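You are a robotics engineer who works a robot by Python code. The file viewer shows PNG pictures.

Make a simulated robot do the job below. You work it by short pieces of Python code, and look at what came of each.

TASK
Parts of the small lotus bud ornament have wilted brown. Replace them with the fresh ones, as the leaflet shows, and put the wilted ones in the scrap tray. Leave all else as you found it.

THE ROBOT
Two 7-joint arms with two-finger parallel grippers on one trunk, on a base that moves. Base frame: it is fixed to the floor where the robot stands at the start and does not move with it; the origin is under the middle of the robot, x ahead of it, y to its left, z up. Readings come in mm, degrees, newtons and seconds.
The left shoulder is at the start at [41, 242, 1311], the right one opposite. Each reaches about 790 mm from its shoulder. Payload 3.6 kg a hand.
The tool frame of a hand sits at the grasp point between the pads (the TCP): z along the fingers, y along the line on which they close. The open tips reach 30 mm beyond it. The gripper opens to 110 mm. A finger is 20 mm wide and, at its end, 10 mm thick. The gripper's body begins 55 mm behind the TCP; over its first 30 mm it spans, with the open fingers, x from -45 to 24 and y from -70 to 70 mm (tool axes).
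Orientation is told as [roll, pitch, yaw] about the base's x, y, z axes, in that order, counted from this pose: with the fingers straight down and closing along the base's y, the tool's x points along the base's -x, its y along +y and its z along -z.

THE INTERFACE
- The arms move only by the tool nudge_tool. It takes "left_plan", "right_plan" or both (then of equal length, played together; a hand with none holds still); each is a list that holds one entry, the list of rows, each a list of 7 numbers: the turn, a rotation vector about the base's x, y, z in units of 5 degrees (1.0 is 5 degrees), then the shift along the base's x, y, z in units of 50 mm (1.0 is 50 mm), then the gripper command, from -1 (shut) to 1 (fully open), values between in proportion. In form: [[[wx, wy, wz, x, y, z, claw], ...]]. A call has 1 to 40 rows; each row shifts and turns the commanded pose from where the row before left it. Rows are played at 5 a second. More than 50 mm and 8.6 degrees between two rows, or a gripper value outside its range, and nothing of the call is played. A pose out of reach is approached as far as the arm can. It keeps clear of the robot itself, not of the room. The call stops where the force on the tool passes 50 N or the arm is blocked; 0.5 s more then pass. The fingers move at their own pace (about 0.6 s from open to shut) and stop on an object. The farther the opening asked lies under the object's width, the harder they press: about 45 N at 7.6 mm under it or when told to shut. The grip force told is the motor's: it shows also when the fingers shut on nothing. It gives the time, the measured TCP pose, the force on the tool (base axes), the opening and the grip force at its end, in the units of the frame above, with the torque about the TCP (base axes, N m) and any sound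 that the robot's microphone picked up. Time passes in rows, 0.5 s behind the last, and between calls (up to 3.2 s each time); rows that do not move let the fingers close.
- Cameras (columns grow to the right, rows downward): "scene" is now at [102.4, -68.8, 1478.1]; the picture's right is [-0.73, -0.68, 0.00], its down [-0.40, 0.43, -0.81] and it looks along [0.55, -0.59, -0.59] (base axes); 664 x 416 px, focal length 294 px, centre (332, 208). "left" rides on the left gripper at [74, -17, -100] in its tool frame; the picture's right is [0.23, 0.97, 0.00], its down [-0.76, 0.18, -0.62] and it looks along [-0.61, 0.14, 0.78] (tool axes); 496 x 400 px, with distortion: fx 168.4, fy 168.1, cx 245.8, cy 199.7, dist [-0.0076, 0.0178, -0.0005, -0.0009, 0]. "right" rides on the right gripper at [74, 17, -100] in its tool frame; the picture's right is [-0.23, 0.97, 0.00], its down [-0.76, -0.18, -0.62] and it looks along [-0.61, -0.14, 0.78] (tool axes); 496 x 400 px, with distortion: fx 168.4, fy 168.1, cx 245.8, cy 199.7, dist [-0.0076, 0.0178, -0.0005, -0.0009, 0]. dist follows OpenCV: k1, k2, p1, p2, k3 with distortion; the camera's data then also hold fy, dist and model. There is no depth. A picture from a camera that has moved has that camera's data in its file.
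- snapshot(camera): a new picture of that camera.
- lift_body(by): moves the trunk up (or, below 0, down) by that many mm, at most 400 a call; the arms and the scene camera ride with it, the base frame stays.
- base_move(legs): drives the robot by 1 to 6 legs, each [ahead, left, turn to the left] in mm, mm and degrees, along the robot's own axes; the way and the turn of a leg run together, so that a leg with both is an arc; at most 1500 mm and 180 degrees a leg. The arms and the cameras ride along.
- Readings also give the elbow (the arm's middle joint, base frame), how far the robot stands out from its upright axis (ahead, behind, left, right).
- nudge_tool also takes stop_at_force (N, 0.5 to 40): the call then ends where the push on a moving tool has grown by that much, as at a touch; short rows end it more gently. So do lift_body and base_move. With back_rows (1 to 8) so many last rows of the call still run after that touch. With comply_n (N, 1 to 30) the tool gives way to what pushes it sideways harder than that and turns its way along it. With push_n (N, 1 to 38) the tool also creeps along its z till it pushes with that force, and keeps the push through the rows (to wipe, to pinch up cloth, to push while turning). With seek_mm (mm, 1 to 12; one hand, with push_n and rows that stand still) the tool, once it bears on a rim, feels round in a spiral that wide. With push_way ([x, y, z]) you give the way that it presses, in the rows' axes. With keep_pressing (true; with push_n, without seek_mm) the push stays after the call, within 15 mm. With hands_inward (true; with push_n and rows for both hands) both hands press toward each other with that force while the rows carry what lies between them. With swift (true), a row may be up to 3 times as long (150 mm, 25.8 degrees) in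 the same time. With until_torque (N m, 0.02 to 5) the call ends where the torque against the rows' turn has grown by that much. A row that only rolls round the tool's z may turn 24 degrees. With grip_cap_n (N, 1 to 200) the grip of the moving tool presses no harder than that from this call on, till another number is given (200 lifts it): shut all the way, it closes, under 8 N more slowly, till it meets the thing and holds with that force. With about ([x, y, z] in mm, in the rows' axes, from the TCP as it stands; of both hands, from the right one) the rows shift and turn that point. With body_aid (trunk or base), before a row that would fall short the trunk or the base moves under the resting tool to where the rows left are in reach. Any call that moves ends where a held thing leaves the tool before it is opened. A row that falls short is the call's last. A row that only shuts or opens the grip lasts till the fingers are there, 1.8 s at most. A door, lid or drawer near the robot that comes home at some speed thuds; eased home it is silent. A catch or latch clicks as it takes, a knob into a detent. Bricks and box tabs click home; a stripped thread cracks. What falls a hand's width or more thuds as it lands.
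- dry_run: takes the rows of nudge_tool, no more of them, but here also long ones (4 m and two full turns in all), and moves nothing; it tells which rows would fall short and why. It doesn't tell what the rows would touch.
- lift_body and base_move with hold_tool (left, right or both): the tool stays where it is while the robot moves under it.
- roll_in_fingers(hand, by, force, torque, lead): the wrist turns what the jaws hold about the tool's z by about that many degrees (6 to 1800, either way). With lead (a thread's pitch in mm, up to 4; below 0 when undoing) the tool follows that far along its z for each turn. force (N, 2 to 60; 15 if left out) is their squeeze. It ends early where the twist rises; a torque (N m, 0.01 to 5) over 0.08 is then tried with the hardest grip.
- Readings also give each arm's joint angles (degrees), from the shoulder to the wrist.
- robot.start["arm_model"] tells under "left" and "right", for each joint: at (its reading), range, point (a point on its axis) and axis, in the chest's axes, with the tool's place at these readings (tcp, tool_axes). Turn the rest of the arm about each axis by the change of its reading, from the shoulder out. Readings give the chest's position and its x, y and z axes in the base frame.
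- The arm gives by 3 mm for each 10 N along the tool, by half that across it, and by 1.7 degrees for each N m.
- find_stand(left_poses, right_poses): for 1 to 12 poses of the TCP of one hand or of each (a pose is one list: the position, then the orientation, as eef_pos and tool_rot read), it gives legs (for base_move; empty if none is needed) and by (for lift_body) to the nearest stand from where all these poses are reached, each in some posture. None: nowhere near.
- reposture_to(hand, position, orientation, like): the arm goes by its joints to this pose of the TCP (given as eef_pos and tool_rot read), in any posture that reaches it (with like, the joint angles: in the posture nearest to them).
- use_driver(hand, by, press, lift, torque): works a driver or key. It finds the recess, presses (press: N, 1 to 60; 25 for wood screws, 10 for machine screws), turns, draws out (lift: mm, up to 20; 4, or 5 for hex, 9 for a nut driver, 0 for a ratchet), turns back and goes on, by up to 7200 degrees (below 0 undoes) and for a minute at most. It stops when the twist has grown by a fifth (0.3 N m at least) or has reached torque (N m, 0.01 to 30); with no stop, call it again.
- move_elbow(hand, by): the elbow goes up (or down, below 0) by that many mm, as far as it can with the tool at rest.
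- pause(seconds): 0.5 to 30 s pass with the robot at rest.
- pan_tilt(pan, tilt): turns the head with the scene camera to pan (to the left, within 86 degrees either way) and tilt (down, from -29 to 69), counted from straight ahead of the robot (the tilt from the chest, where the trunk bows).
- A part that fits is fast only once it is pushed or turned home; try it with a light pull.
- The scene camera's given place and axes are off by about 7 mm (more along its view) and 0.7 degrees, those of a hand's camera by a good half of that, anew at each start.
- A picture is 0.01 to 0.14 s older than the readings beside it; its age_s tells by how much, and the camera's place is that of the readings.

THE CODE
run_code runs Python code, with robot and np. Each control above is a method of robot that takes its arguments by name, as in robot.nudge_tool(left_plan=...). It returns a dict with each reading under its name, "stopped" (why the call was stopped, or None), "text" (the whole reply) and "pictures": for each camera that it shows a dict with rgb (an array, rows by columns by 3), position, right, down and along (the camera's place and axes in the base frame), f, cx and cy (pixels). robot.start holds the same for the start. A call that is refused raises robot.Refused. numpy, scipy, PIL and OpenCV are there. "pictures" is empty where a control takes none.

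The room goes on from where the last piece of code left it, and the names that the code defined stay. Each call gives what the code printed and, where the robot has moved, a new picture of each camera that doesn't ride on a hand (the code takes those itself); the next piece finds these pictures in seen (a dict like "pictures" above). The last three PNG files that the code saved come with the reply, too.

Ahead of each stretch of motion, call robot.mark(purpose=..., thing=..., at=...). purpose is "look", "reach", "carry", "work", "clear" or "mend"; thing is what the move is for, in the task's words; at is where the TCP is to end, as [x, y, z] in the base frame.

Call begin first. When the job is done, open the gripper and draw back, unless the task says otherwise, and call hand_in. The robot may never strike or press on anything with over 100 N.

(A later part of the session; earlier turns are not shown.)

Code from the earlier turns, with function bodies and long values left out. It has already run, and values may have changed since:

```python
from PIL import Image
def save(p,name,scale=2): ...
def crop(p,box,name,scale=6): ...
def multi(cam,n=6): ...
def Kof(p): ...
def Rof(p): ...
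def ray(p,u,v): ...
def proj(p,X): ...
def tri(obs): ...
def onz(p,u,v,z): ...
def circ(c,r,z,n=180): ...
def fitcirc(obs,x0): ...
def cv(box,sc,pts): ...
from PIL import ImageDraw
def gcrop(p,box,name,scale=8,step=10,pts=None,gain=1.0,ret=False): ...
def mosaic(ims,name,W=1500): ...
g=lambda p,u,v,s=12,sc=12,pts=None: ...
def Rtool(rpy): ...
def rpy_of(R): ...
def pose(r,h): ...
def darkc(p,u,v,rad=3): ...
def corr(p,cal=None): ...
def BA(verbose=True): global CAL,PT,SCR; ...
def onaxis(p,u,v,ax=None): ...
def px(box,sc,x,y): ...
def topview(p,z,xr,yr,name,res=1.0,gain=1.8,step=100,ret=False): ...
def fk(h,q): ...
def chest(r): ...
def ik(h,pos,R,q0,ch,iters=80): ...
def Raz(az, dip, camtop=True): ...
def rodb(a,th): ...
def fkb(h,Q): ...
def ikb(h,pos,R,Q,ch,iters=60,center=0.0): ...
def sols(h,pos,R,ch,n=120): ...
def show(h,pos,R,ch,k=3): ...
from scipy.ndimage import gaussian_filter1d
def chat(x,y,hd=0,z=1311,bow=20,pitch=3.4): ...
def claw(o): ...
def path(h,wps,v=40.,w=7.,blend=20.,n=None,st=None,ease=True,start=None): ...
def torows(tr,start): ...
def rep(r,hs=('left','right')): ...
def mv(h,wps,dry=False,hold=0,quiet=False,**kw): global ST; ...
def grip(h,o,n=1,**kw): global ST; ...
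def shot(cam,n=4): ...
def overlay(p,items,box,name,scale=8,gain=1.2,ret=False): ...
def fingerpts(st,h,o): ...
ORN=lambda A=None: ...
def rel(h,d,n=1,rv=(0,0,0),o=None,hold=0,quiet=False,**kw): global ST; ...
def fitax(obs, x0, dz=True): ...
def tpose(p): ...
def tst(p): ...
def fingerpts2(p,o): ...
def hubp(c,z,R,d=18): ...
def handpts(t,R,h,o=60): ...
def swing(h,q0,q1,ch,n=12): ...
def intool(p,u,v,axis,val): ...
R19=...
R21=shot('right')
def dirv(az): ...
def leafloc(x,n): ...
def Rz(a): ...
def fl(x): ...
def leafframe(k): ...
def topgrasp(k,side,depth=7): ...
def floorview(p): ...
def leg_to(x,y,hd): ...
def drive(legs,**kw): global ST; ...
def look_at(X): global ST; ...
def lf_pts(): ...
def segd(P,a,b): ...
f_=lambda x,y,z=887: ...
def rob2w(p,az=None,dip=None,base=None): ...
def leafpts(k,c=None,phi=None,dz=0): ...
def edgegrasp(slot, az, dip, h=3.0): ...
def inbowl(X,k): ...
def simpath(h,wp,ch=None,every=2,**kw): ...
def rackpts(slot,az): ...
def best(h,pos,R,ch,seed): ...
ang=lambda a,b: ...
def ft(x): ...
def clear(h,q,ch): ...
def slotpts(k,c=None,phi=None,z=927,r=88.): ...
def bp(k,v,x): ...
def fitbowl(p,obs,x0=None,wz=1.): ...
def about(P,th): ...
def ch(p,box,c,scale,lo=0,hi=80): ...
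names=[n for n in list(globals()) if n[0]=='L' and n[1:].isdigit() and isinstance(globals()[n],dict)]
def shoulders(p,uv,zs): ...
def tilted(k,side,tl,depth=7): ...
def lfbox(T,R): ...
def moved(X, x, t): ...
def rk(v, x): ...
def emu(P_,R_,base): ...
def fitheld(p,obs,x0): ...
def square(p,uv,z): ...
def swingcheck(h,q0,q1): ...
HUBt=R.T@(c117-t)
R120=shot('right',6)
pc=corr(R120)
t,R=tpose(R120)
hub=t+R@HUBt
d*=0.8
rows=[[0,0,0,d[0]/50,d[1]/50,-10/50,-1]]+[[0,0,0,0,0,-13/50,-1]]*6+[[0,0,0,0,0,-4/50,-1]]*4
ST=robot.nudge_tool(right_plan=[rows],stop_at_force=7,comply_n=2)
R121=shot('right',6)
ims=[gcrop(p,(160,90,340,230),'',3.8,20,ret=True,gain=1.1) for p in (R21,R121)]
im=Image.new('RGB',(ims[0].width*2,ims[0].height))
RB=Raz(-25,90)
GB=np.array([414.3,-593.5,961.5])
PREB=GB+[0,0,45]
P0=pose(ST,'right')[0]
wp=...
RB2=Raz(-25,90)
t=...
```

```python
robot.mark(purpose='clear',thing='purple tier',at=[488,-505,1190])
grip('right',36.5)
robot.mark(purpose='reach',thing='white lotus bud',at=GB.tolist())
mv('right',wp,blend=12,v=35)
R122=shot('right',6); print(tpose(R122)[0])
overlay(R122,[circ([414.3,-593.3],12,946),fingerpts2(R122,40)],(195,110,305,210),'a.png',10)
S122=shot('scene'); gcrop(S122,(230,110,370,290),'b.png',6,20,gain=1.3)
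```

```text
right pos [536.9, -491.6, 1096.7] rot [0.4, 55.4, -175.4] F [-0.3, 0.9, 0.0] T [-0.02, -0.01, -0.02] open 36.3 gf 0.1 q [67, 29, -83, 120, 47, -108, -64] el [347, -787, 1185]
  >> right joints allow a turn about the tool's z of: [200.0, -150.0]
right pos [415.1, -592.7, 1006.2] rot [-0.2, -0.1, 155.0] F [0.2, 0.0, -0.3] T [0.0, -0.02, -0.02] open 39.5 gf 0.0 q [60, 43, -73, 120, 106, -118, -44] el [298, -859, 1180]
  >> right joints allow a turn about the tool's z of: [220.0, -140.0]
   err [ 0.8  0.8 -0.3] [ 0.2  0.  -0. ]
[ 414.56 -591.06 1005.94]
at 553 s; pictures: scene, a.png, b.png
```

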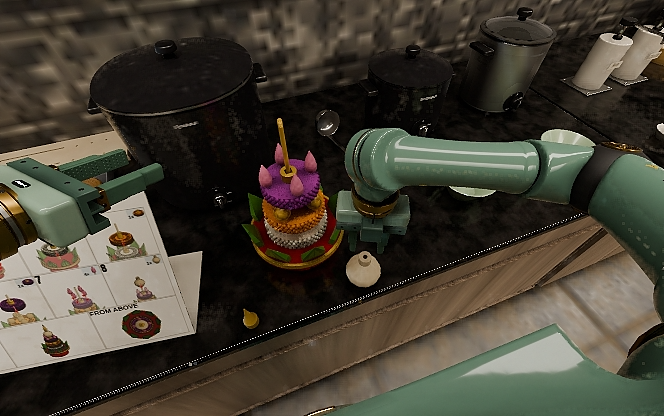

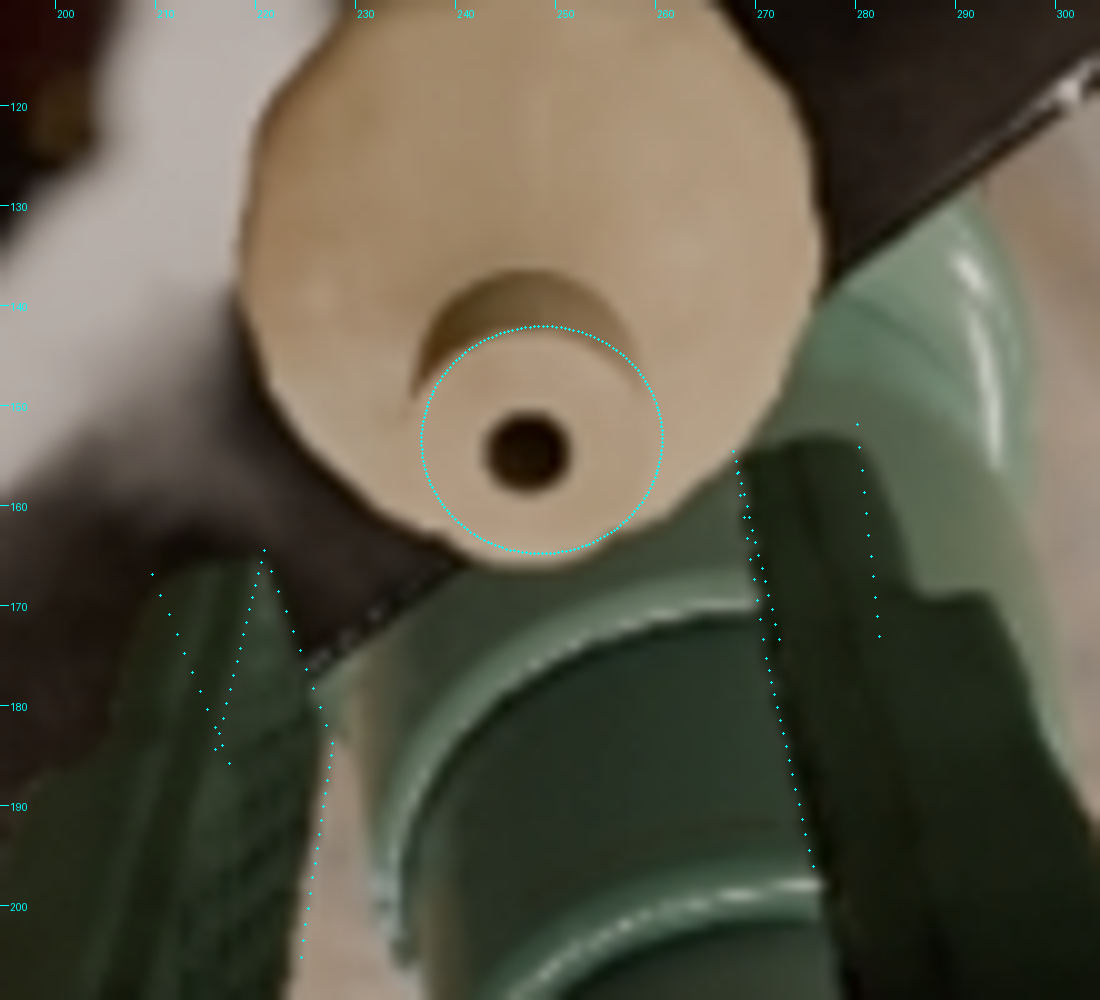

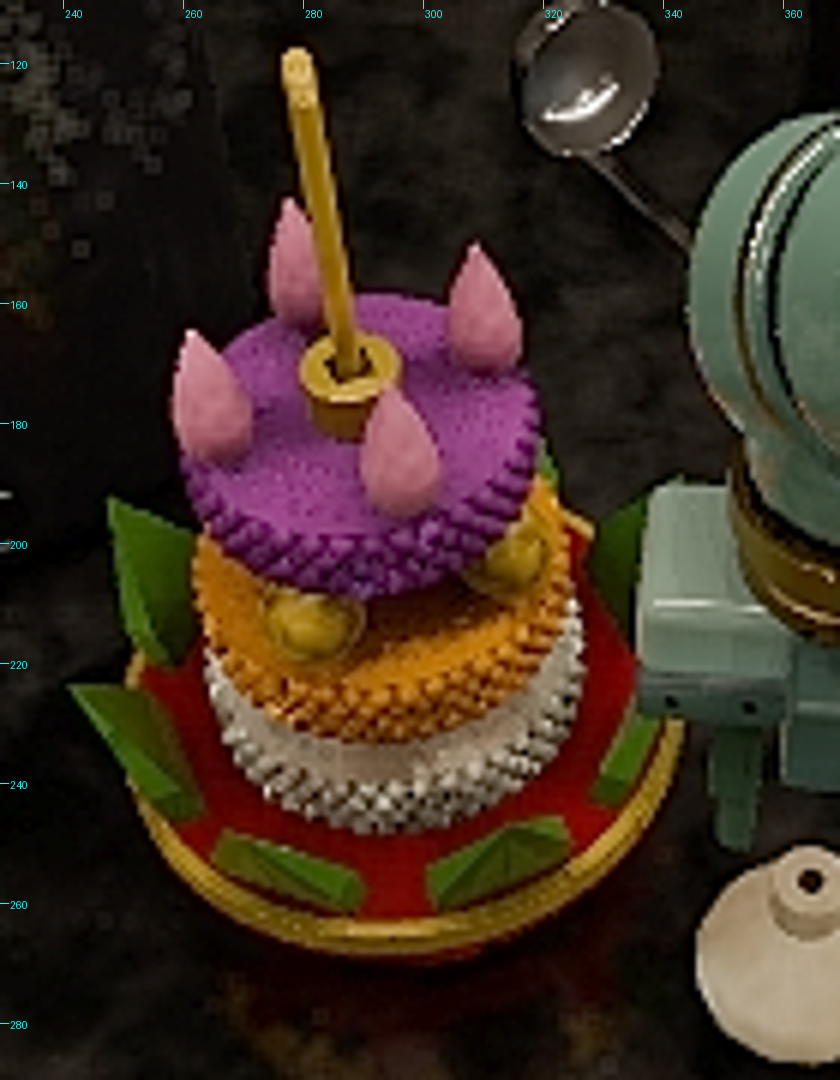

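```python
cb=onz(corr(R122),247.2,154.6,947.5); print(cb)
GB=np.array([cb[0],cb[1],961.8])
mv('right',[(GB,RB,36)],v=15,start=tpose(R122),stop_at_force=5)
assert not ST['stopped']
grip('right',0,grip_cap_n=30)
R123=shot('right',6); BUD_P2=pose(ST,'right')
robot.mark(purpose='carry',thing='white lotus bud onto the rod',at=[551,-489,1199])
rel('right',[0,0,30],n=2)
R124=shot('right',8); print(tpose(R123)[0],tpose(R124)[0])
ims=[gcrop(p,(200,90,300,210),'',7,10,ret=True,gain=1.1) for p in (R123,R124)]
im=Image.new('RGB',(ims[0].width*2,ims[0].height)); im.paste(ims[0],(0,0)); im.paste(ims[1],(ims[0].width,0)); im.save('a.png')
```

```text
[ 415.28 -592.16  947.5 ]
right pos [415.8, -594.0, 961.9] rot [0.2, 0.1, 155.0] F [-0.9, -0.4, 0.4] T [0.01, -0.02, 0.0] open 36.5 gf 0.0 q [53, 42, -72, 116, 96, -114, -50] el [281, -849, 1153]
  >> right joints allow a turn about the tool's z of: [220.0, -120.0]
   err [ 0.5 -1.8  0.1] [-0.2 -0.  -0. ]
right pos [415.9, -593.6, 962.3] rot [0.2, 0.0, 155.2] F [-0.5, -0.1, 2.2] T [-0.04, 0.06, -0.04] open 23.8 gf 26.9 q [53, 42, -72, 116, 97, -114, -50] el [281, -849, 1153]
  >> right joints allow a turn about the tool's z of: [220.0, -120.0]
right pos [414.7, -595.6, 994.4] rot [0.2, 0.1, 155.2] F [-0.4, 1.0, -1.8] T [0.02, 0.01, 0.03] open 23.8 gf 27.7 q [57, 43, -72, 119, 103, -117, -46] el [290, -853, 1170]
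  >> right joints allow a turn about the tool's z of: [220.0, -130.0]
[ 414.81 -591.99  963.26] [ 414.8  -593.25  995.5 ]
at 556 s; pictures: scene, a.png
```

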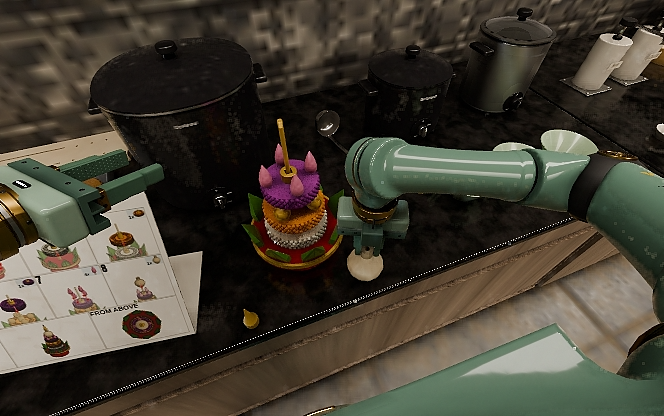

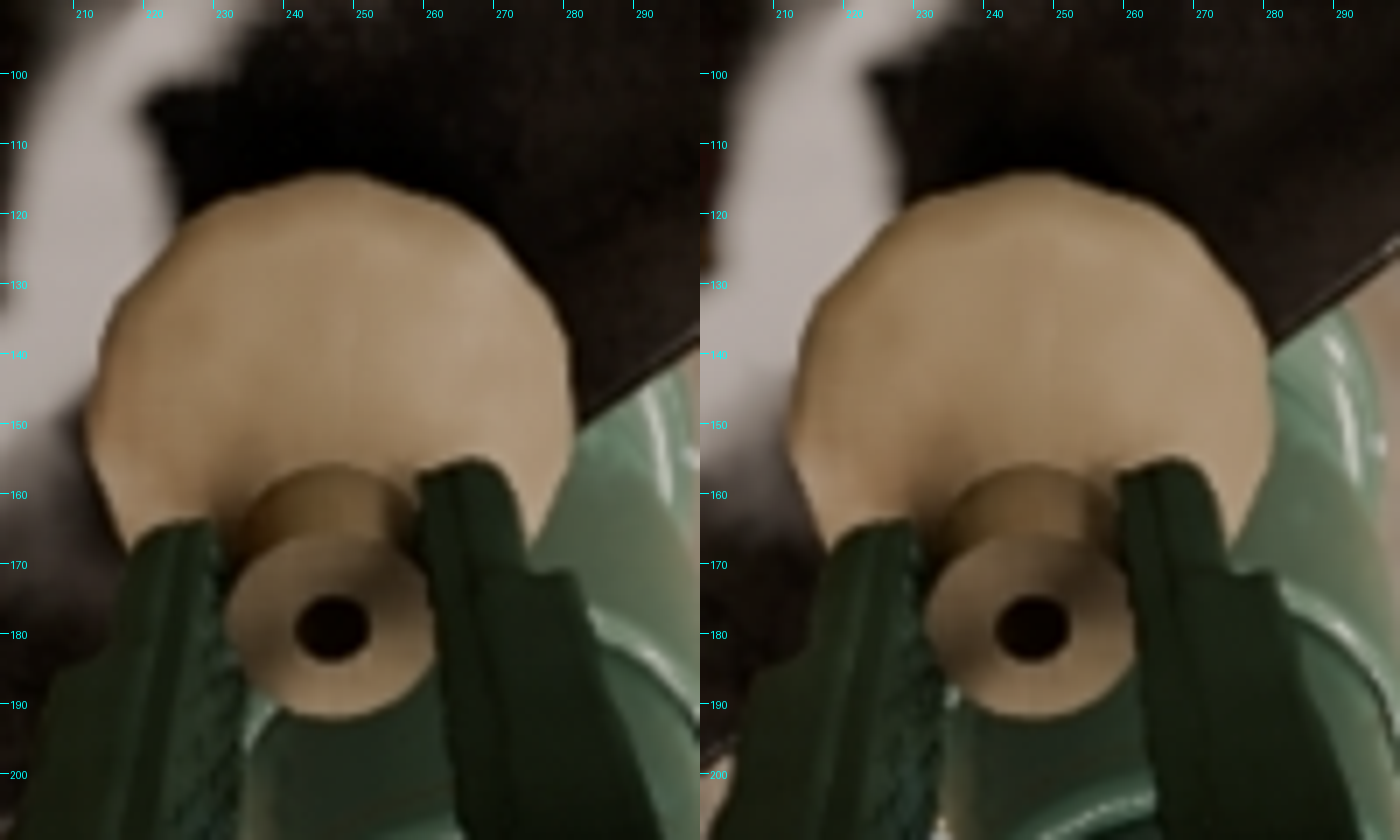

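```python
t,R=tpose(R123); cb2=onz(corr(R123),247,179.2,947.5+t[2]-962.4); BUDt=R.T@(cb2-t); print(BUDt)
RBr=R; GBr=np.array([551.0,-489.2,1182.5])-RBr@BUDt; print(GBr)
wp=[((425,-590,1170),RBr,None),((475,-548,1318),RBr,None),([*GBr[:2],1320],RBr,None)]
simpath('right',wp); r=mv('right',wp+[(GBr,RBr,None)],dry=True); assert 'every row is in reach' in r['text']
mv('right',wp,hold=1)
R125=shot('right',6); L125=shot('left',10); S125=shot('scene',10); print(tpose(R125)[0])
t,R=tpose(R125); t=(t+pose(ST,'right')[0])/2; hub=t+R@BUDt; print('neck',hub)
ax_=np.linspace([hub[0],hub[1],1100],[hub[0],hub[1],hub[2]],30)
overlay(L125,[ax_],(290,0,410,160),'a.png',7); overlay(S125,[ax_],(235,30,315,165),'b.png',9)
```

```text
[ 0.19  0.3  14.9 ]
[ 550.97 -488.8  1197.4 ]
[ 416. -595. 1013.] [60, 43, -72, 120, 107, -119, -44] [0.] {'lf': [635, 377, 354, 284], 'rod': [171, 171, 102, 98], 'el': [297, -858, 1182]}
[ 420. -593. 1088.] [73, 44, -73, 122, 123, -125, -36] [0.] {'lf': [636, 397, 356, 294], 'rod': [185, 166, 98, 93], 'el': [319, -859, 1232]}
[ 426. -589. 1162.] [87, 43, -74, 121, 138, -129, -32] [0.] {'lf': [638, 429, 360, 306], 'rod': [224, 173, 94, 90], 'el': [334, -855, 1288]}
[ 446. -573. 1232.] [99, 38, -75, 112, 150, -133, -31] [0.] {'lf': [633, 454, 354, 307], 'rod': [263, 191, 112, 94], 'el': [349, -833, 1341]}
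[ 470. -553. 1298.] [109, 31, -78, 99, 160, -138, -31] [0.] {'lf': [628, 484, 359, 308], 'rod': [310, 228, 162, 97], 'el': [357, -800, 1392]}
[ 518. -514. 1319.] [111, 20, -78, 80, 159, -142, -36] [0.] {'lf': [593, 472, 330, 279], 'rod': [307, 228, 179, 95], 'el': [375, -743, 1405]}
[ 551. -489. 1320.] [110, 12, -77, 67, 156, -145, -40] [0.] {'lf': [556, 457, 308, 258], 'rod': [292, 225, 180, 103], 'el': [385, -700, 1403]}
16 rows: every row is in reach
right pos [551.1, -487.9, 1318.1] rot [0.2, 0.1, 155.2] F [0.3, -0.3, -2.4] T [-0.02, 0.02, 0.02] open 23.4 gf 27.3 q [112, 12, -80, 67, 156, -140, -43] el [380, -700, 1412]
  >> right joints allow a turn about the tool's z of: [240.0, -150.0]
   err [ 0.1  0.9 -1.9] [-0.1 -0.1  0. ]
[ 551.03 -487.03 1319.86]
neck [ 551.1  -487.85 1304.08]
at 560 s; pictures: scene, a.png, b.png
```

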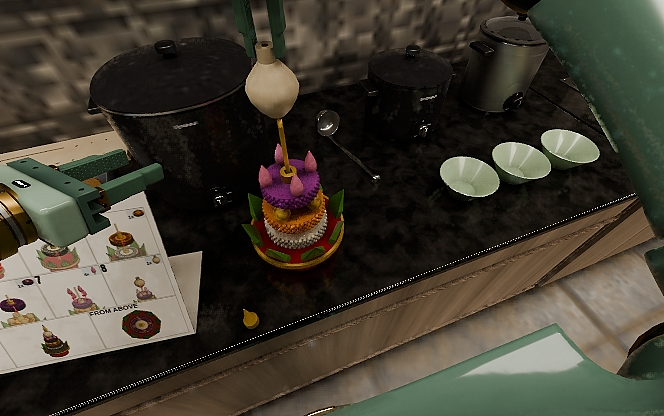

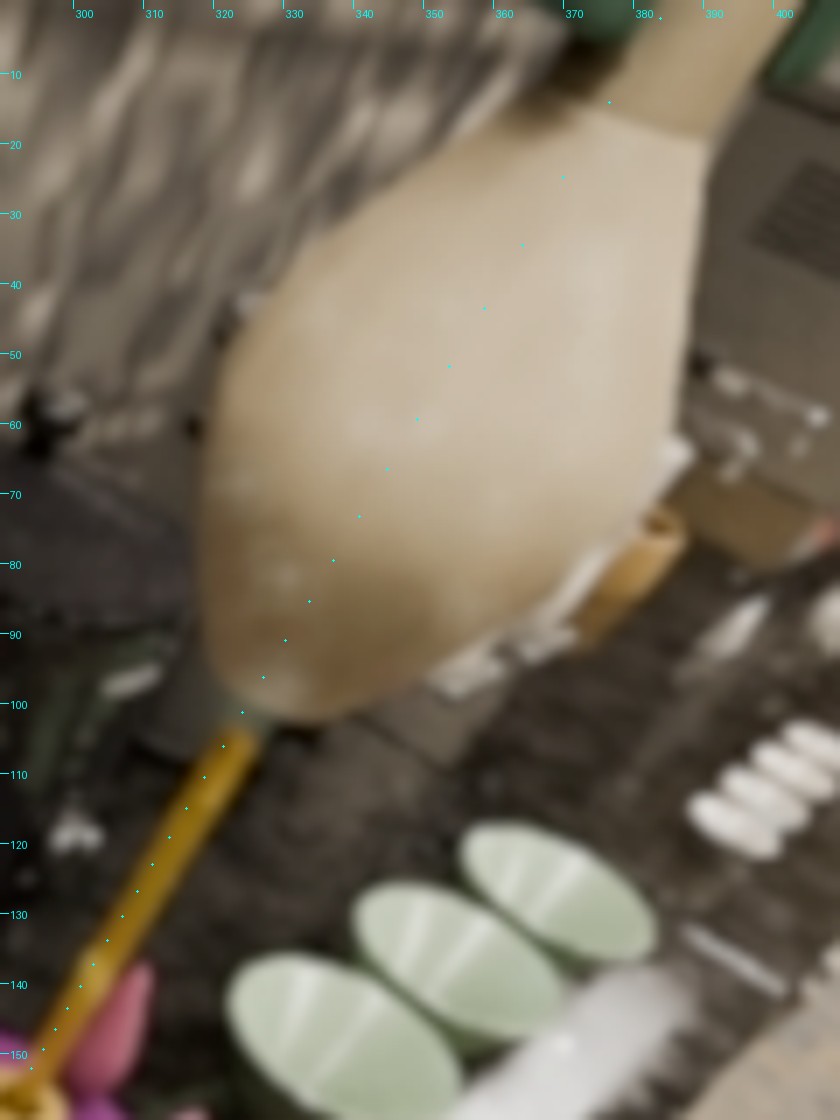

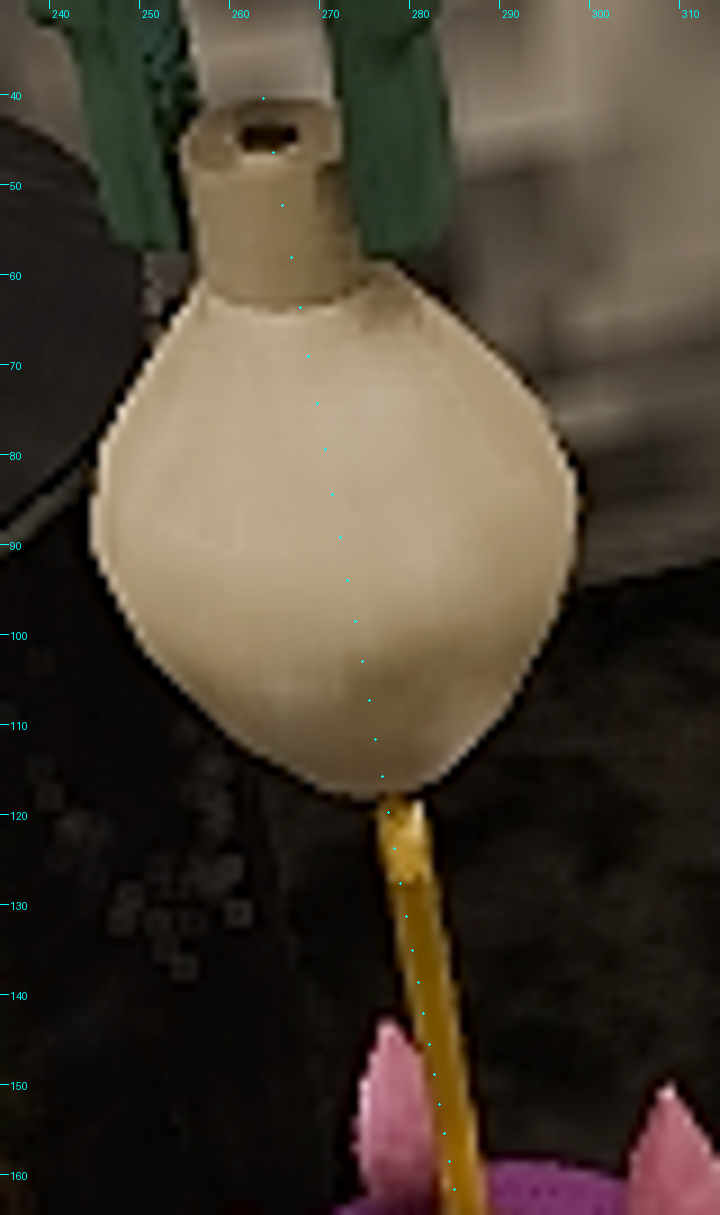

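```python
from scipy.ndimage import map_coordinates
def rect(p,c,zr,w=45,res=0.25):
    """view resampled on the vertical plane through c that faces the camera; returns image, lateral unit vector"""
    pc=corr(p); o=np.array(pc['position']); d=np.array([c[0]-o[0],c[1]-o[1],0]); d/=np.linalg.norm(d); e=np.array([d[1],-d[0],0])
    s=np.arange(-w,w+1e-6,res); z=np.arange(zr[1],zr[0],-res); S,Z=np.meshgrid(s,z)
    X=np.array([c[0],c[1],0])+S[...,None]*e+Z[...,None]*np.array([0,0,1.]); uv=proj(pc,X.reshape(-1,3))
    im=np.stack([map_coordinates(p['rgb'][...,k].astype(float),[uv[:,1],uv[:,0]],order=3,mode='nearest') for k in range(3)],1).reshape(*S.shape,3)
    return im,e,s,z
def rectshow(ps,c,zr,name,w=45,res=0.2,gain=1.3):
    out=[]
    for p in ps:
        im,e,s,z=rect(p,c,zr,w,res); print('right =',e.round(2))
        I=Image.fromarray((255*(im.clip(0,255)/255)**(1/gain)).astype(np.uint8)); d=ImageDraw.Draw(I)
        for zz in range(int(zr[0])//10*10+10,int(zr[1]),10):
            y=(zr[1]-zz)/res; d.text((2,y-5),str(zz),fill=(0,255,255))
            for x in range(-int(w)//5*5+5,int(w),5): 
                X=(x+w)/res; d.line([(X,y-(4 if x==0 else 1)),(X,y+(4 if x==0 else 1))],fill=(0,255,255))
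        out.append(I)
    im=Image.new('RGB',(sum(i.width for i in out),out[0].height)); x=0
    for i in out: im.paste(i,(x,0)); x+=i.width
    im.save(name)
rectshow([S125,L125],(551,-489),(1130,1315),'a.png',w=48,res=0.16)
```

```text
right = [-0.13 -0.99  0.  ]
right = [-0.94 -0.35  0.  ]
at 560 s; pictures: a.png
```

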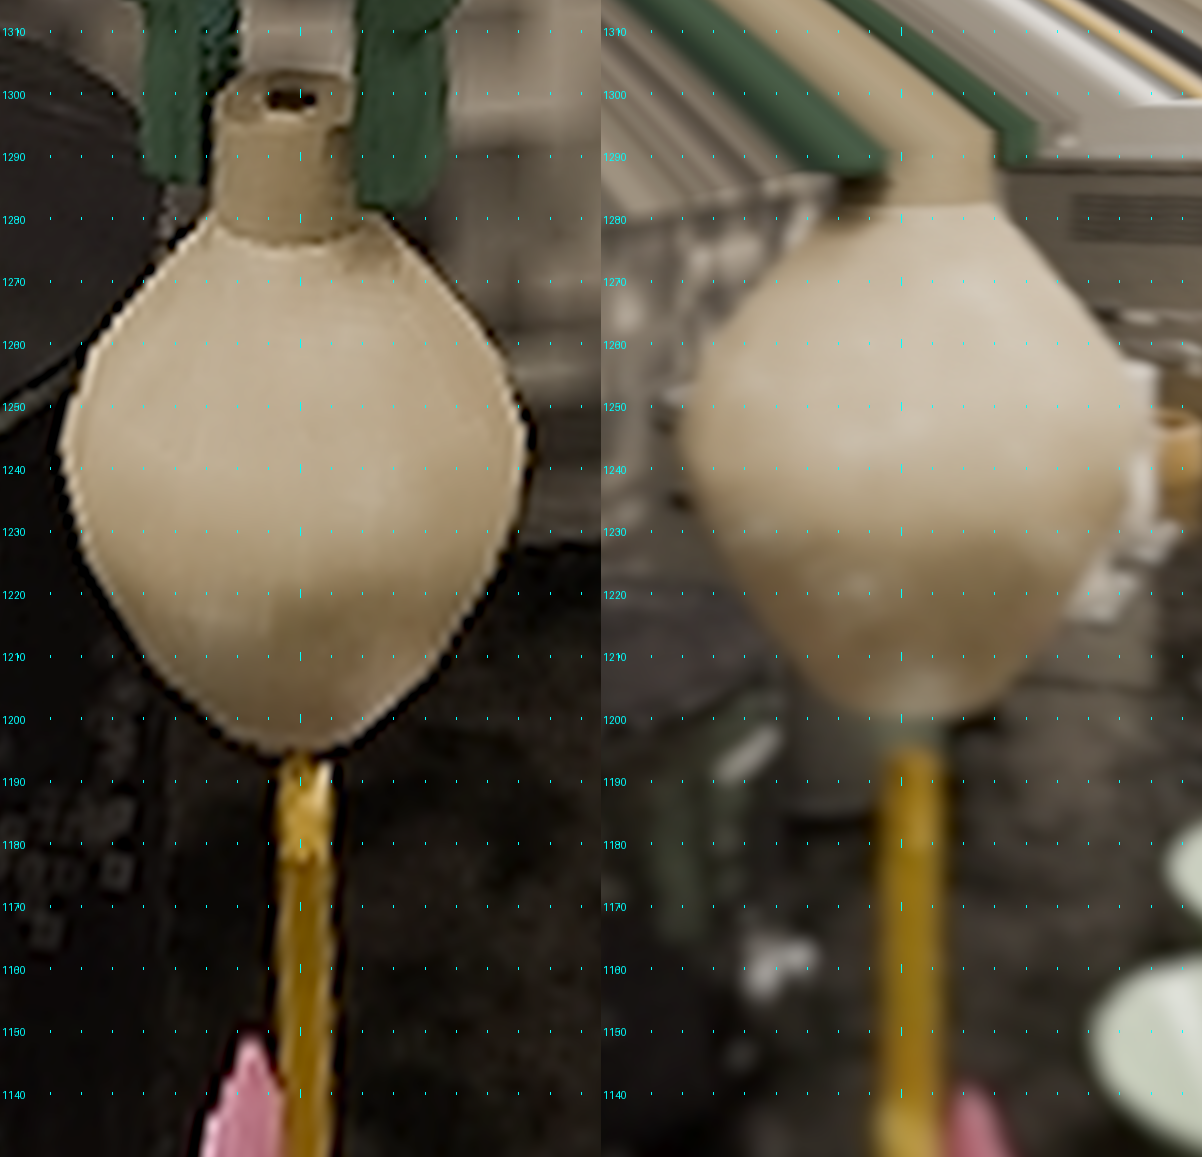

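```python
rows=[[0,0,0,-0.4/50,-1.5/50,-4/50,-1]]+[[0,0,0,0,0,-3/50,-1]]*4+[[0,0,0,0,0,-6/50,-1]]*3
ST=robot.nudge_tool(right_plan=[rows],stop_at_force=3); rep(ST,('right',))
L126=shot('left',10); S126=shot('scene',10)
rectshow([S126,L126],(551,-489),(1130,1315),'a.png',w=48,res=0.16)
```

```text
STOPPED: stopped in row 8 (right hand): the force on the tool changed by as much as was asked; the commanded pose now lies on the row's line, as far along as the tool got
right pos [551.2, -486.6, 1293.9] rot [0.2, 0.1, 155.2] F [0.3, 0.2, -1.0] T [-0.02, 0.0, -0.01] open 23.3 gf 26.2 q [108, 13, -80, 70, 152, -138, -44] el [385, -709, 1393]
  >> right joints allow a turn about the tool's z of: [240.0, -150.0]
  >> stopped in row 8 (right hand): the force on the tool changed by as much as was asked; the commanded pose now lies on the row's line, as far along as the tool got
right = [-0.13 -0.99  0.  ]
right = [-0.94 -0.35  0.  ]
at 562 s; pictures: scene, a.png
```

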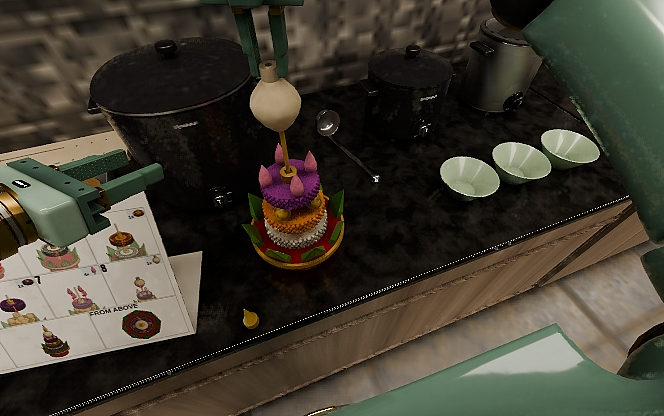

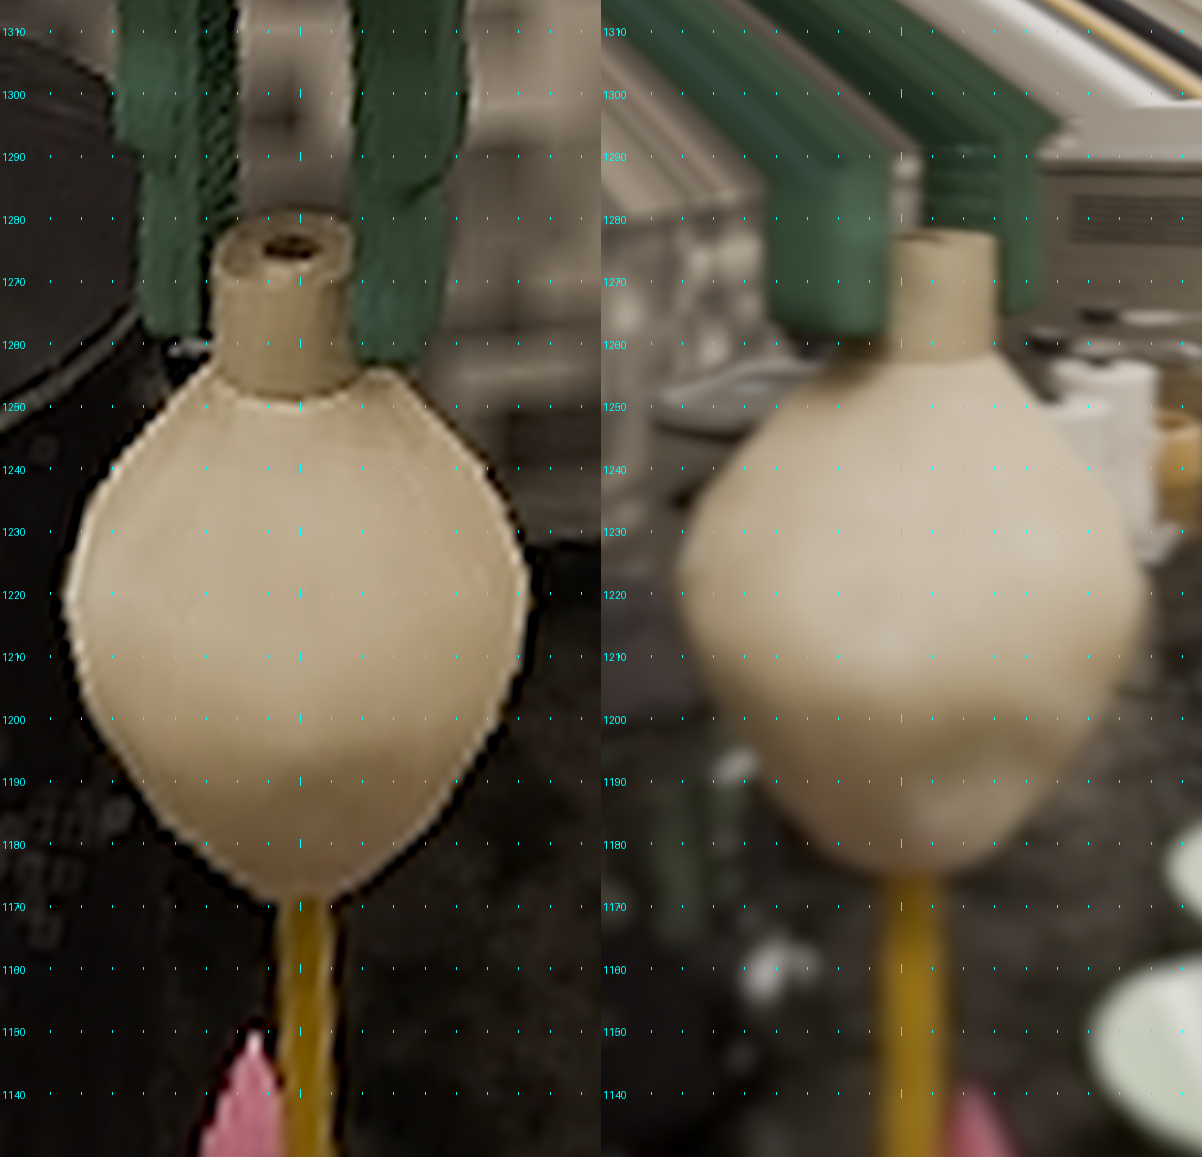

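```python
rows=[[0,0,0,-0.2/50,-1.6/50,0.8/50,-1],[0,0,0,0,0,-0.8/50,-1]]+[[0,0,0,0,0,-3/50,-1]]*4
ST=robot.nudge_tool(right_plan=[rows],stop_at_force=3.5); rep(ST,('right',))
L127=shot('left',10); S127=shot('scene',10)
rectshow([S127,L127],(551,-489),(1130,1300),'a.png',w=48,res=0.16)
```

```text
STOPPED: stopped in row 4 (right hand): the force on the tool changed by as much as was asked; the commanded pose now lies on the row's line, as far along as the tool got
right pos [550.1, -489.7, 1294.2] rot [0.2, 0.1, 155.2] F [-1.0, -0.5, -2.5] T [0.01, -0.03, 0.03] open 23.5 gf 26.2 q [108, 13, -80, 70, 152, -138, -44] el [384, -710, 1393]
  >> right joints allow a turn about the tool's z of: [240.0, -150.0]
  >> stopped in row 4 (right hand): the force on the tool changed by as much as was asked; the commanded pose now lies on the row's line, as far along as the tool got
right = [-0.13 -0.99  0.  ]
right = [-0.94 -0.35  0.  ]
at 563 s; pictures: scene, a.png
```

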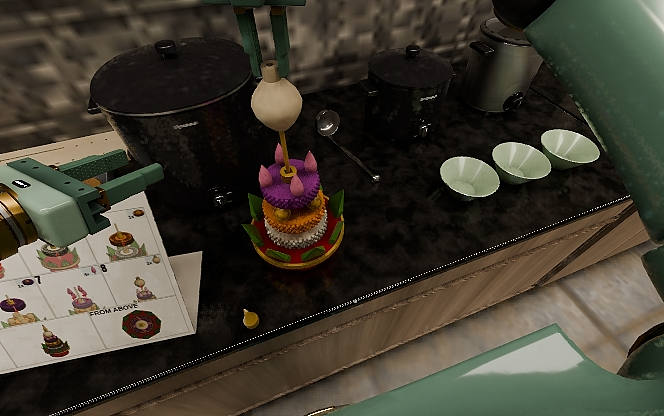

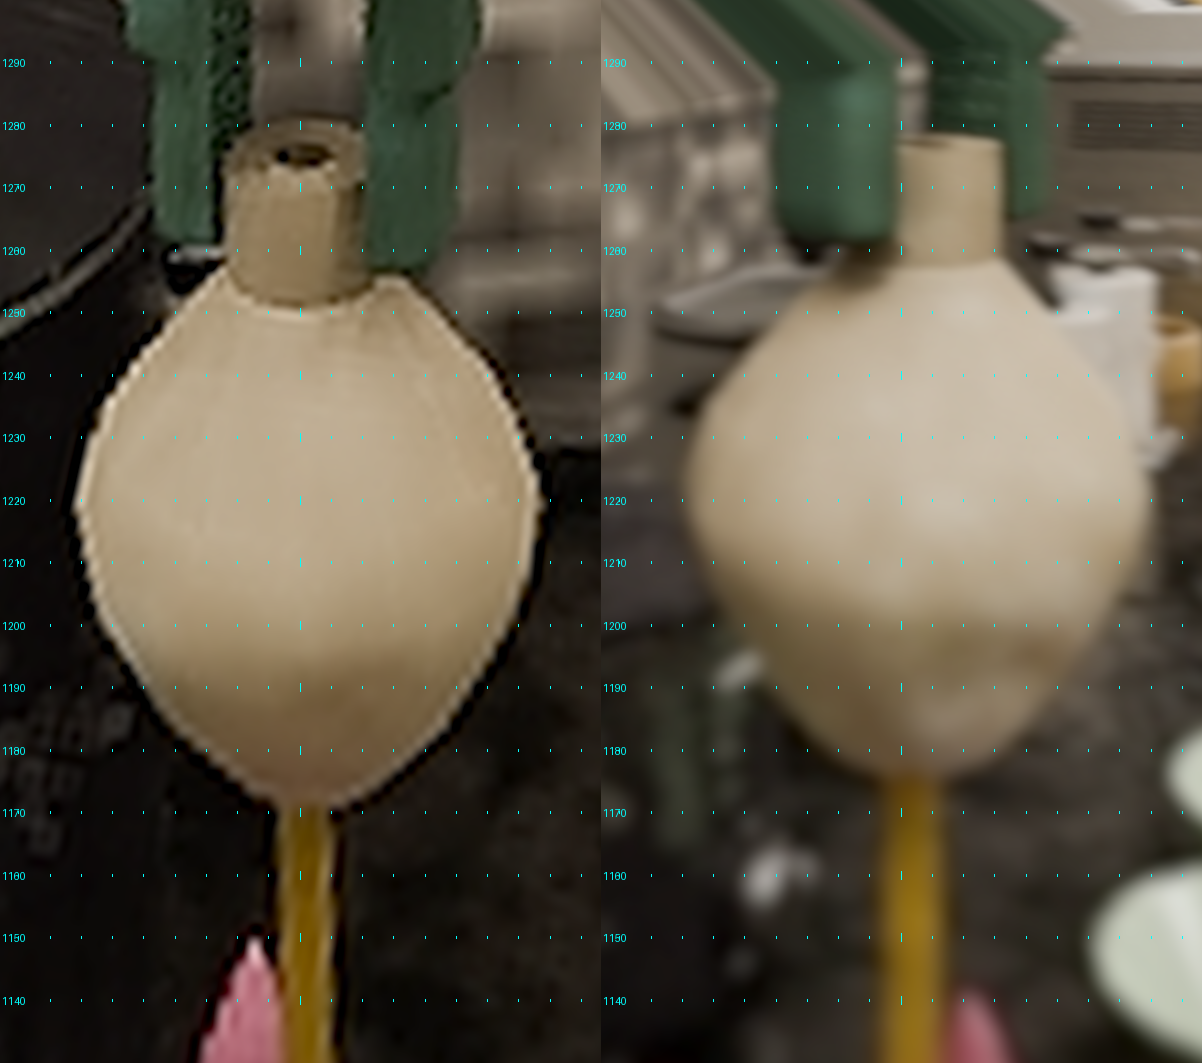

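```python
def edges(p,c,zs,guess,w=48,res=0.1,win=3.5,dz=2.5):
    im,e,s,z=rect(p,c,(min(zs)-dz-1,max(zs)+dz+1),w,res); out=[]
    g=im[...,0]*0.6+im[...,1]*0.4
    for zz,hw in zip(zs,guess):
        rows_=g[np.abs(z-zz)<dz]; res_=[]
        for sg in (-1,1):
            pos=[]
            for r_ in rows_[::5]:
                gr=-sg*np.gradient(gaussian_filter1d(r_,5)); m=np.abs(s-(1.5+sg*hw))<win; gg=np.clip(gr[m]-0.5*gr[m].max(),0,None); pos.append((gg*s[m]).sum()/gg.sum())
            res_.append(np.mean(pos))
        out.append((zz,round(float(np.mean(res_)),2),round(float(res_[1]-res_[0]),1)))
    return out
for nm,p in (('S126',S126),('S127',S127)): print(nm,edges(p,(551,-489),[1220,1210,1200,1190,1183,1165,1160,1155],[37,36,33,27,21,4.5,4.5,4.5]))
for nm,p in (('L126',L126),('L127',L127)): print(nm,edges(p,(551,-489),[1220,1210,1200,1186,1182,1170,1160,1150,1145],[37,35,31,22,18,4.5,4.5,4.5,4.5]))
print(edges(S125,(551,-489),[1186,1182,1170,1165,1160,1155],[4.5]*6)); print(edges(L125,(551,-489),[1190,1186,1180,1170,1160,1150],[4.5]*6))
gcrop(R19,(212,95,248,135),'a.png',22,5,gain=1.2)
```

```text
S126 [(1220, -0.56, 74.0), (1210, -0.45, 71.3), (1200, -0.82, 64.8), (1190, -0.41, 52.2), (1183, -0.37, 42.2), (1165, 0.79, 8.9), (1160, 0.8, 8.2), (1155, 0.9, 8.3)]
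S127 [(1220, 1.14, 74.0), (1210, 1.25, 71.2), (1200, 0.94, 64.8), (1190, 1.16, 52.4), (1183, 1.42, 42.0), (1165, 0.85, 8.9), (1160, 0.8, 8.2), (1155, 0.9, 8.3)]
L126 [(1220, 2.26, 73.9), (1210, 2.67, 69.4), (1200, 1.13, 60.6), (1186, 1.06, 40.2), (1182, 1.31, 33.0), (1170, 2.29, 8.5), (1160, 1.87, 8.9), (1150, 2.06, 8.7), (1145, 2.06, 8.3)]
L127 [(1220, 3.04, 73.6), (1210, 3.2, 68.9), (1200, 1.67, 60.2), (1186, 1.6, 39.4), (1182, 1.79, 32.8), (1170, 2.15, 8.3), (1160, 1.86, 8.8), (1150, 1.92, 8.7), (1145, 2.05, 8.3)]
[(1186, 0.64, 7.9), (1182, 0.84, 7.5), (1170, 0.75, 8.0), (1165, 0.67, 8.7), (1160, 0.83, 8.5), (1155, 0.67, 8.3)]
[(1190, 2.41, 7.3), (1186, 1.99, 8.2), (1180, 1.88, 8.4), (1170, 1.66, 8.5), (1160, 1.8, 8.6), (1150, 1.75, 8.6)]
at 563 s; pictures: a.png
```

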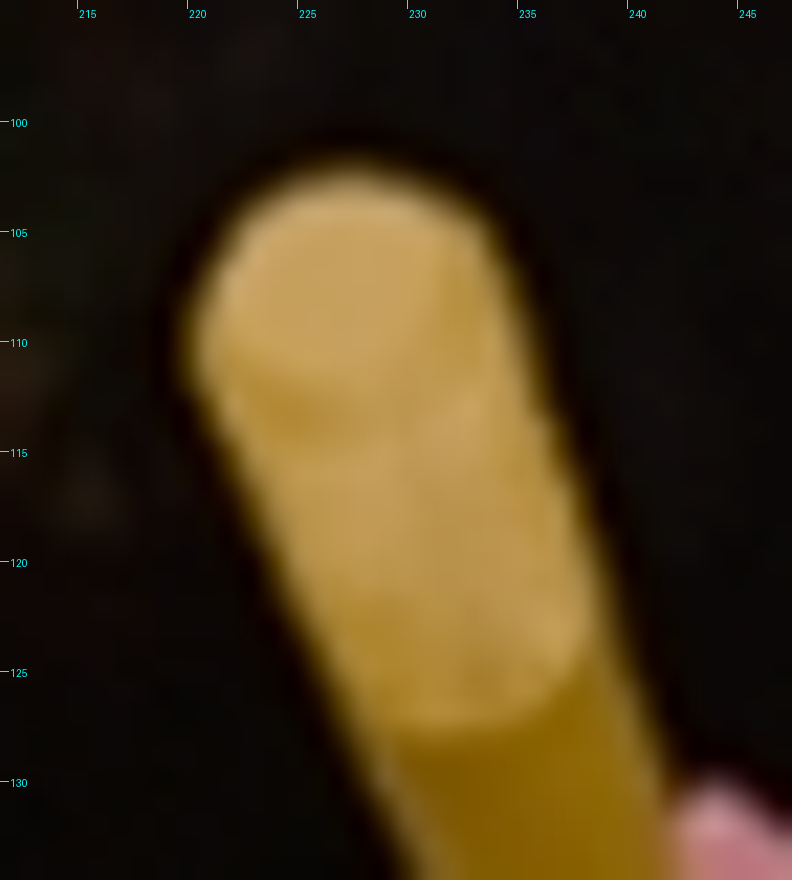

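```python
R127=shot('right',8)
ims=[gcrop(p,(200,95,300,205),'',7,10,ret=True,gain=1.1) for p in (R124,R127)]
im=Image.new('RGB',(ims[0].width*2,ims[0].height)); im.paste(ims[0],(0,0)); im.paste(ims[1],(ims[0].width,0)); im.save('a.png')
gcrop(R127,(120,0,380,220),'b.png',4.5,20)
for nm,p in (('L125',L125),('L126',L126),('L127',L127)):
    z0=24.5 if nm=='L125' else 0
    im,e,s,z=rect(p,(551,-489),(1170,1300),48,0.1); g=im.mean(2)
    out=[]
    for zz in (1270,1264,1250,1240,1230,1220,1210,1200,1190):
        r_=g[np.abs(z-zz-z0)<1.5].mean(0); gr=np.gradient(gaussian_filter1d(r_,4))
        hw=np.interp(zz,[1190,1200,1210,1220,1230,1240,1250,1258,1280],[23,30,34.5,37,35,29,19,12,12])
        o=[]
        for sg in (-1,1):
            m=np.abs(s-(2.5+sg*hw))<4; i=np.abs(gr[m]).argmax(); o+= [round(s[m][i],1),round(gr[m][i]*10)]
        out.append((zz,*o,round((o[0]+o[2])/2,2)))
    print(nm,[tuple(float(v) for v in x) for x in out])
```

```text
L125 [(1270.0, -5.7, 13.0, 13.9, -32.0, 4.1), (1264.0, -9.2, 2.0, 14.7, -35.0, 2.75), (1250.0, -19.0, 21.0, 22.0, -39.0, 1.5), (1240.0, -26.9, 20.0, 30.3, -43.0, 1.7), (1230.0, -32.6, 13.0, 40.7, -47.0, 4.05), (1220.0, -35.4, 16.0, 41.6, -12.0, 3.1), (1210.0, -32.9, 14.0, 40.8, -36.0, 3.95), (1200.0, -27.2, 4.0, 33.4, -21.0, 3.1), (1190.0, -21.7, 4.0, 27.6, 3.0, 2.95)]
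L126 [(1270.0, -11.4, 4.0, 15.0, -37.0, 1.8), (1264.0, -10.7, 6.0, 15.0, -30.0, 2.15), (1250.0, -19.5, 9.0, 25.4, 20.0, 2.95), (1240.0, -27.8, 24.0, 31.7, -3.0, 1.95), (1230.0, -33.7, 25.0, 35.8, -11.0, 1.05), (1220.0, -34.9, 16.0, 39.3, -29.0, 2.2), (1210.0, -32.0, 10.0, 40.4, -13.0, 4.2), (1200.0, -29.2, 7.0, 31.3, -11.0, 1.05), (1190.0, -24.5, -12.0, 23.7, -6.0, -0.4)]
L127 [(1270.0, -9.3, 4.0, 16.0, -37.0, 3.35), (1264.0, -9.6, 5.0, 16.0, -31.0, 3.2), (1250.0, -18.4, 10.0, 23.0, -19.0, 2.3), (1240.0, -27.2, 24.0, 31.6, -5.0, 2.2), (1230.0, -32.5, 22.0, 40.5, -10.0, 4.0), (1220.0, -33.7, 17.0, 39.9, -32.0, 3.1), (1210.0, -30.9, 10.0, 40.9, -12.0, 5.0), (1200.0, -28.1, 6.0, 31.7, -11.0, 1.8), (1190.0, -24.5, -11.0, 22.6, -5.0, -0.95)]
at 563 s; pictures: a.png, b.png
```

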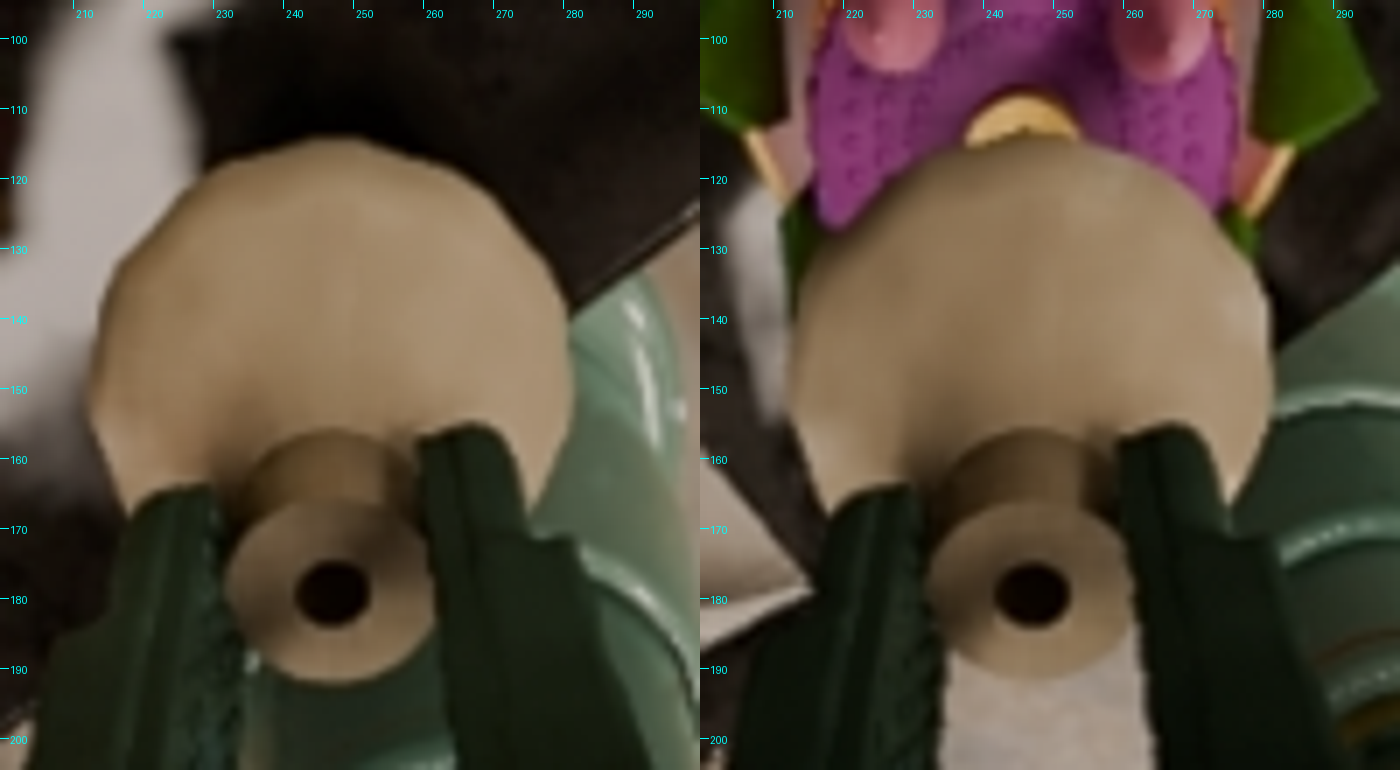

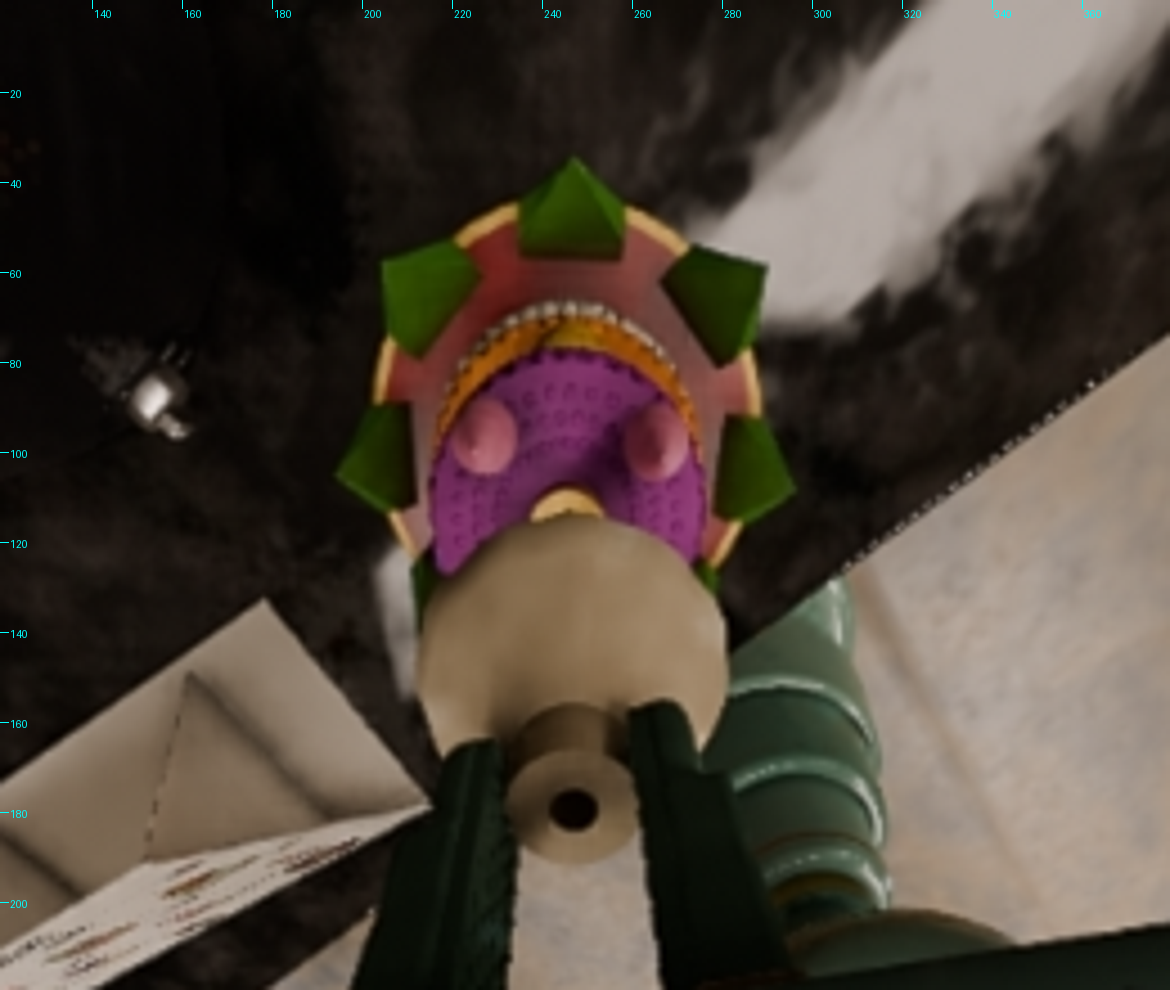

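```python
rows=[[0,0,0,1.2/50,0.3/50,0.3/50,-1],[0,0,0,0,0,0,-1]]+[[0,0,0,0,0,-2.5/50,-1]]*5
ST=robot.nudge_tool(right_plan=[rows],stop_at_force=3.5); rep(ST,('right',))
L128=shot('left',10); S128=shot('scene',10); R128=shot('right',8); print(tpose(R128)[0])
dz=ST['right_eef_pos'][2]-1294
print(edges(S128,(551,-489),list(np.array([1220,1210,1200,1190,1183])+dz),[37,36,33,27,21])); print(edges(L128,(551,-489),list(np.array([1220,1210,1200,1186,1182])+dz),[37,35,31,22,18]))
ims=[gcrop(p,(205,90,290,135),'',8,10,ret=True,gain=1.1) for p in (R127,R128)]
im=Image.new('RGB',(ims[0].width*2,ims[0].height)); im.paste(ims[0],(0,0)); im.paste(ims[1],(ims[0].width,0)); im.save('a.png')
```

```text
STOPPED: stopped in row 4 (right hand): the force on the tool changed by as much as was asked; the commanded pose now lies on the row's line, as far along as the tool got
right pos [552.3, -490.4, 1294.6] rot [0.2, 0.1, 155.2] F [0.2, -0.3, -1.1] T [0.0, -0.04, 0.0] open 23.5 gf 25.7 q [108, 13, -80, 70, 152, -138, -44] el [386, -708, 1394]
  >> right joints allow a turn about the tool's z of: [240.0, -150.0]
  >> stopped in row 4 (right hand): the force on the tool changed by as much as was asked; the commanded pose now lies on the row's line, as far along as the tool got
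[ 552.63 -488.46 1295.06]
[(np.float64(1220.6), 0.56, 74.2), (np.float64(1210.6), 0.32, 70.7), (np.float64(1200.6), 0.15, 64.4), (np.float64(1190.6), 0.45, 52.1), (np.float64(1183.6), 0.6, 42.1)]
[(np.float64(1220.6), 1.86, 73.9), (np.float64(1210.6), 2.38, 69.5), (np.float64(1200.6), 0.85, 60.0), (np.float64(1186.6), 0.9, 40.2), (np.float64(1182.6), 0.95, 32.8)]
at 564 s; pictures: scene, a.png
```

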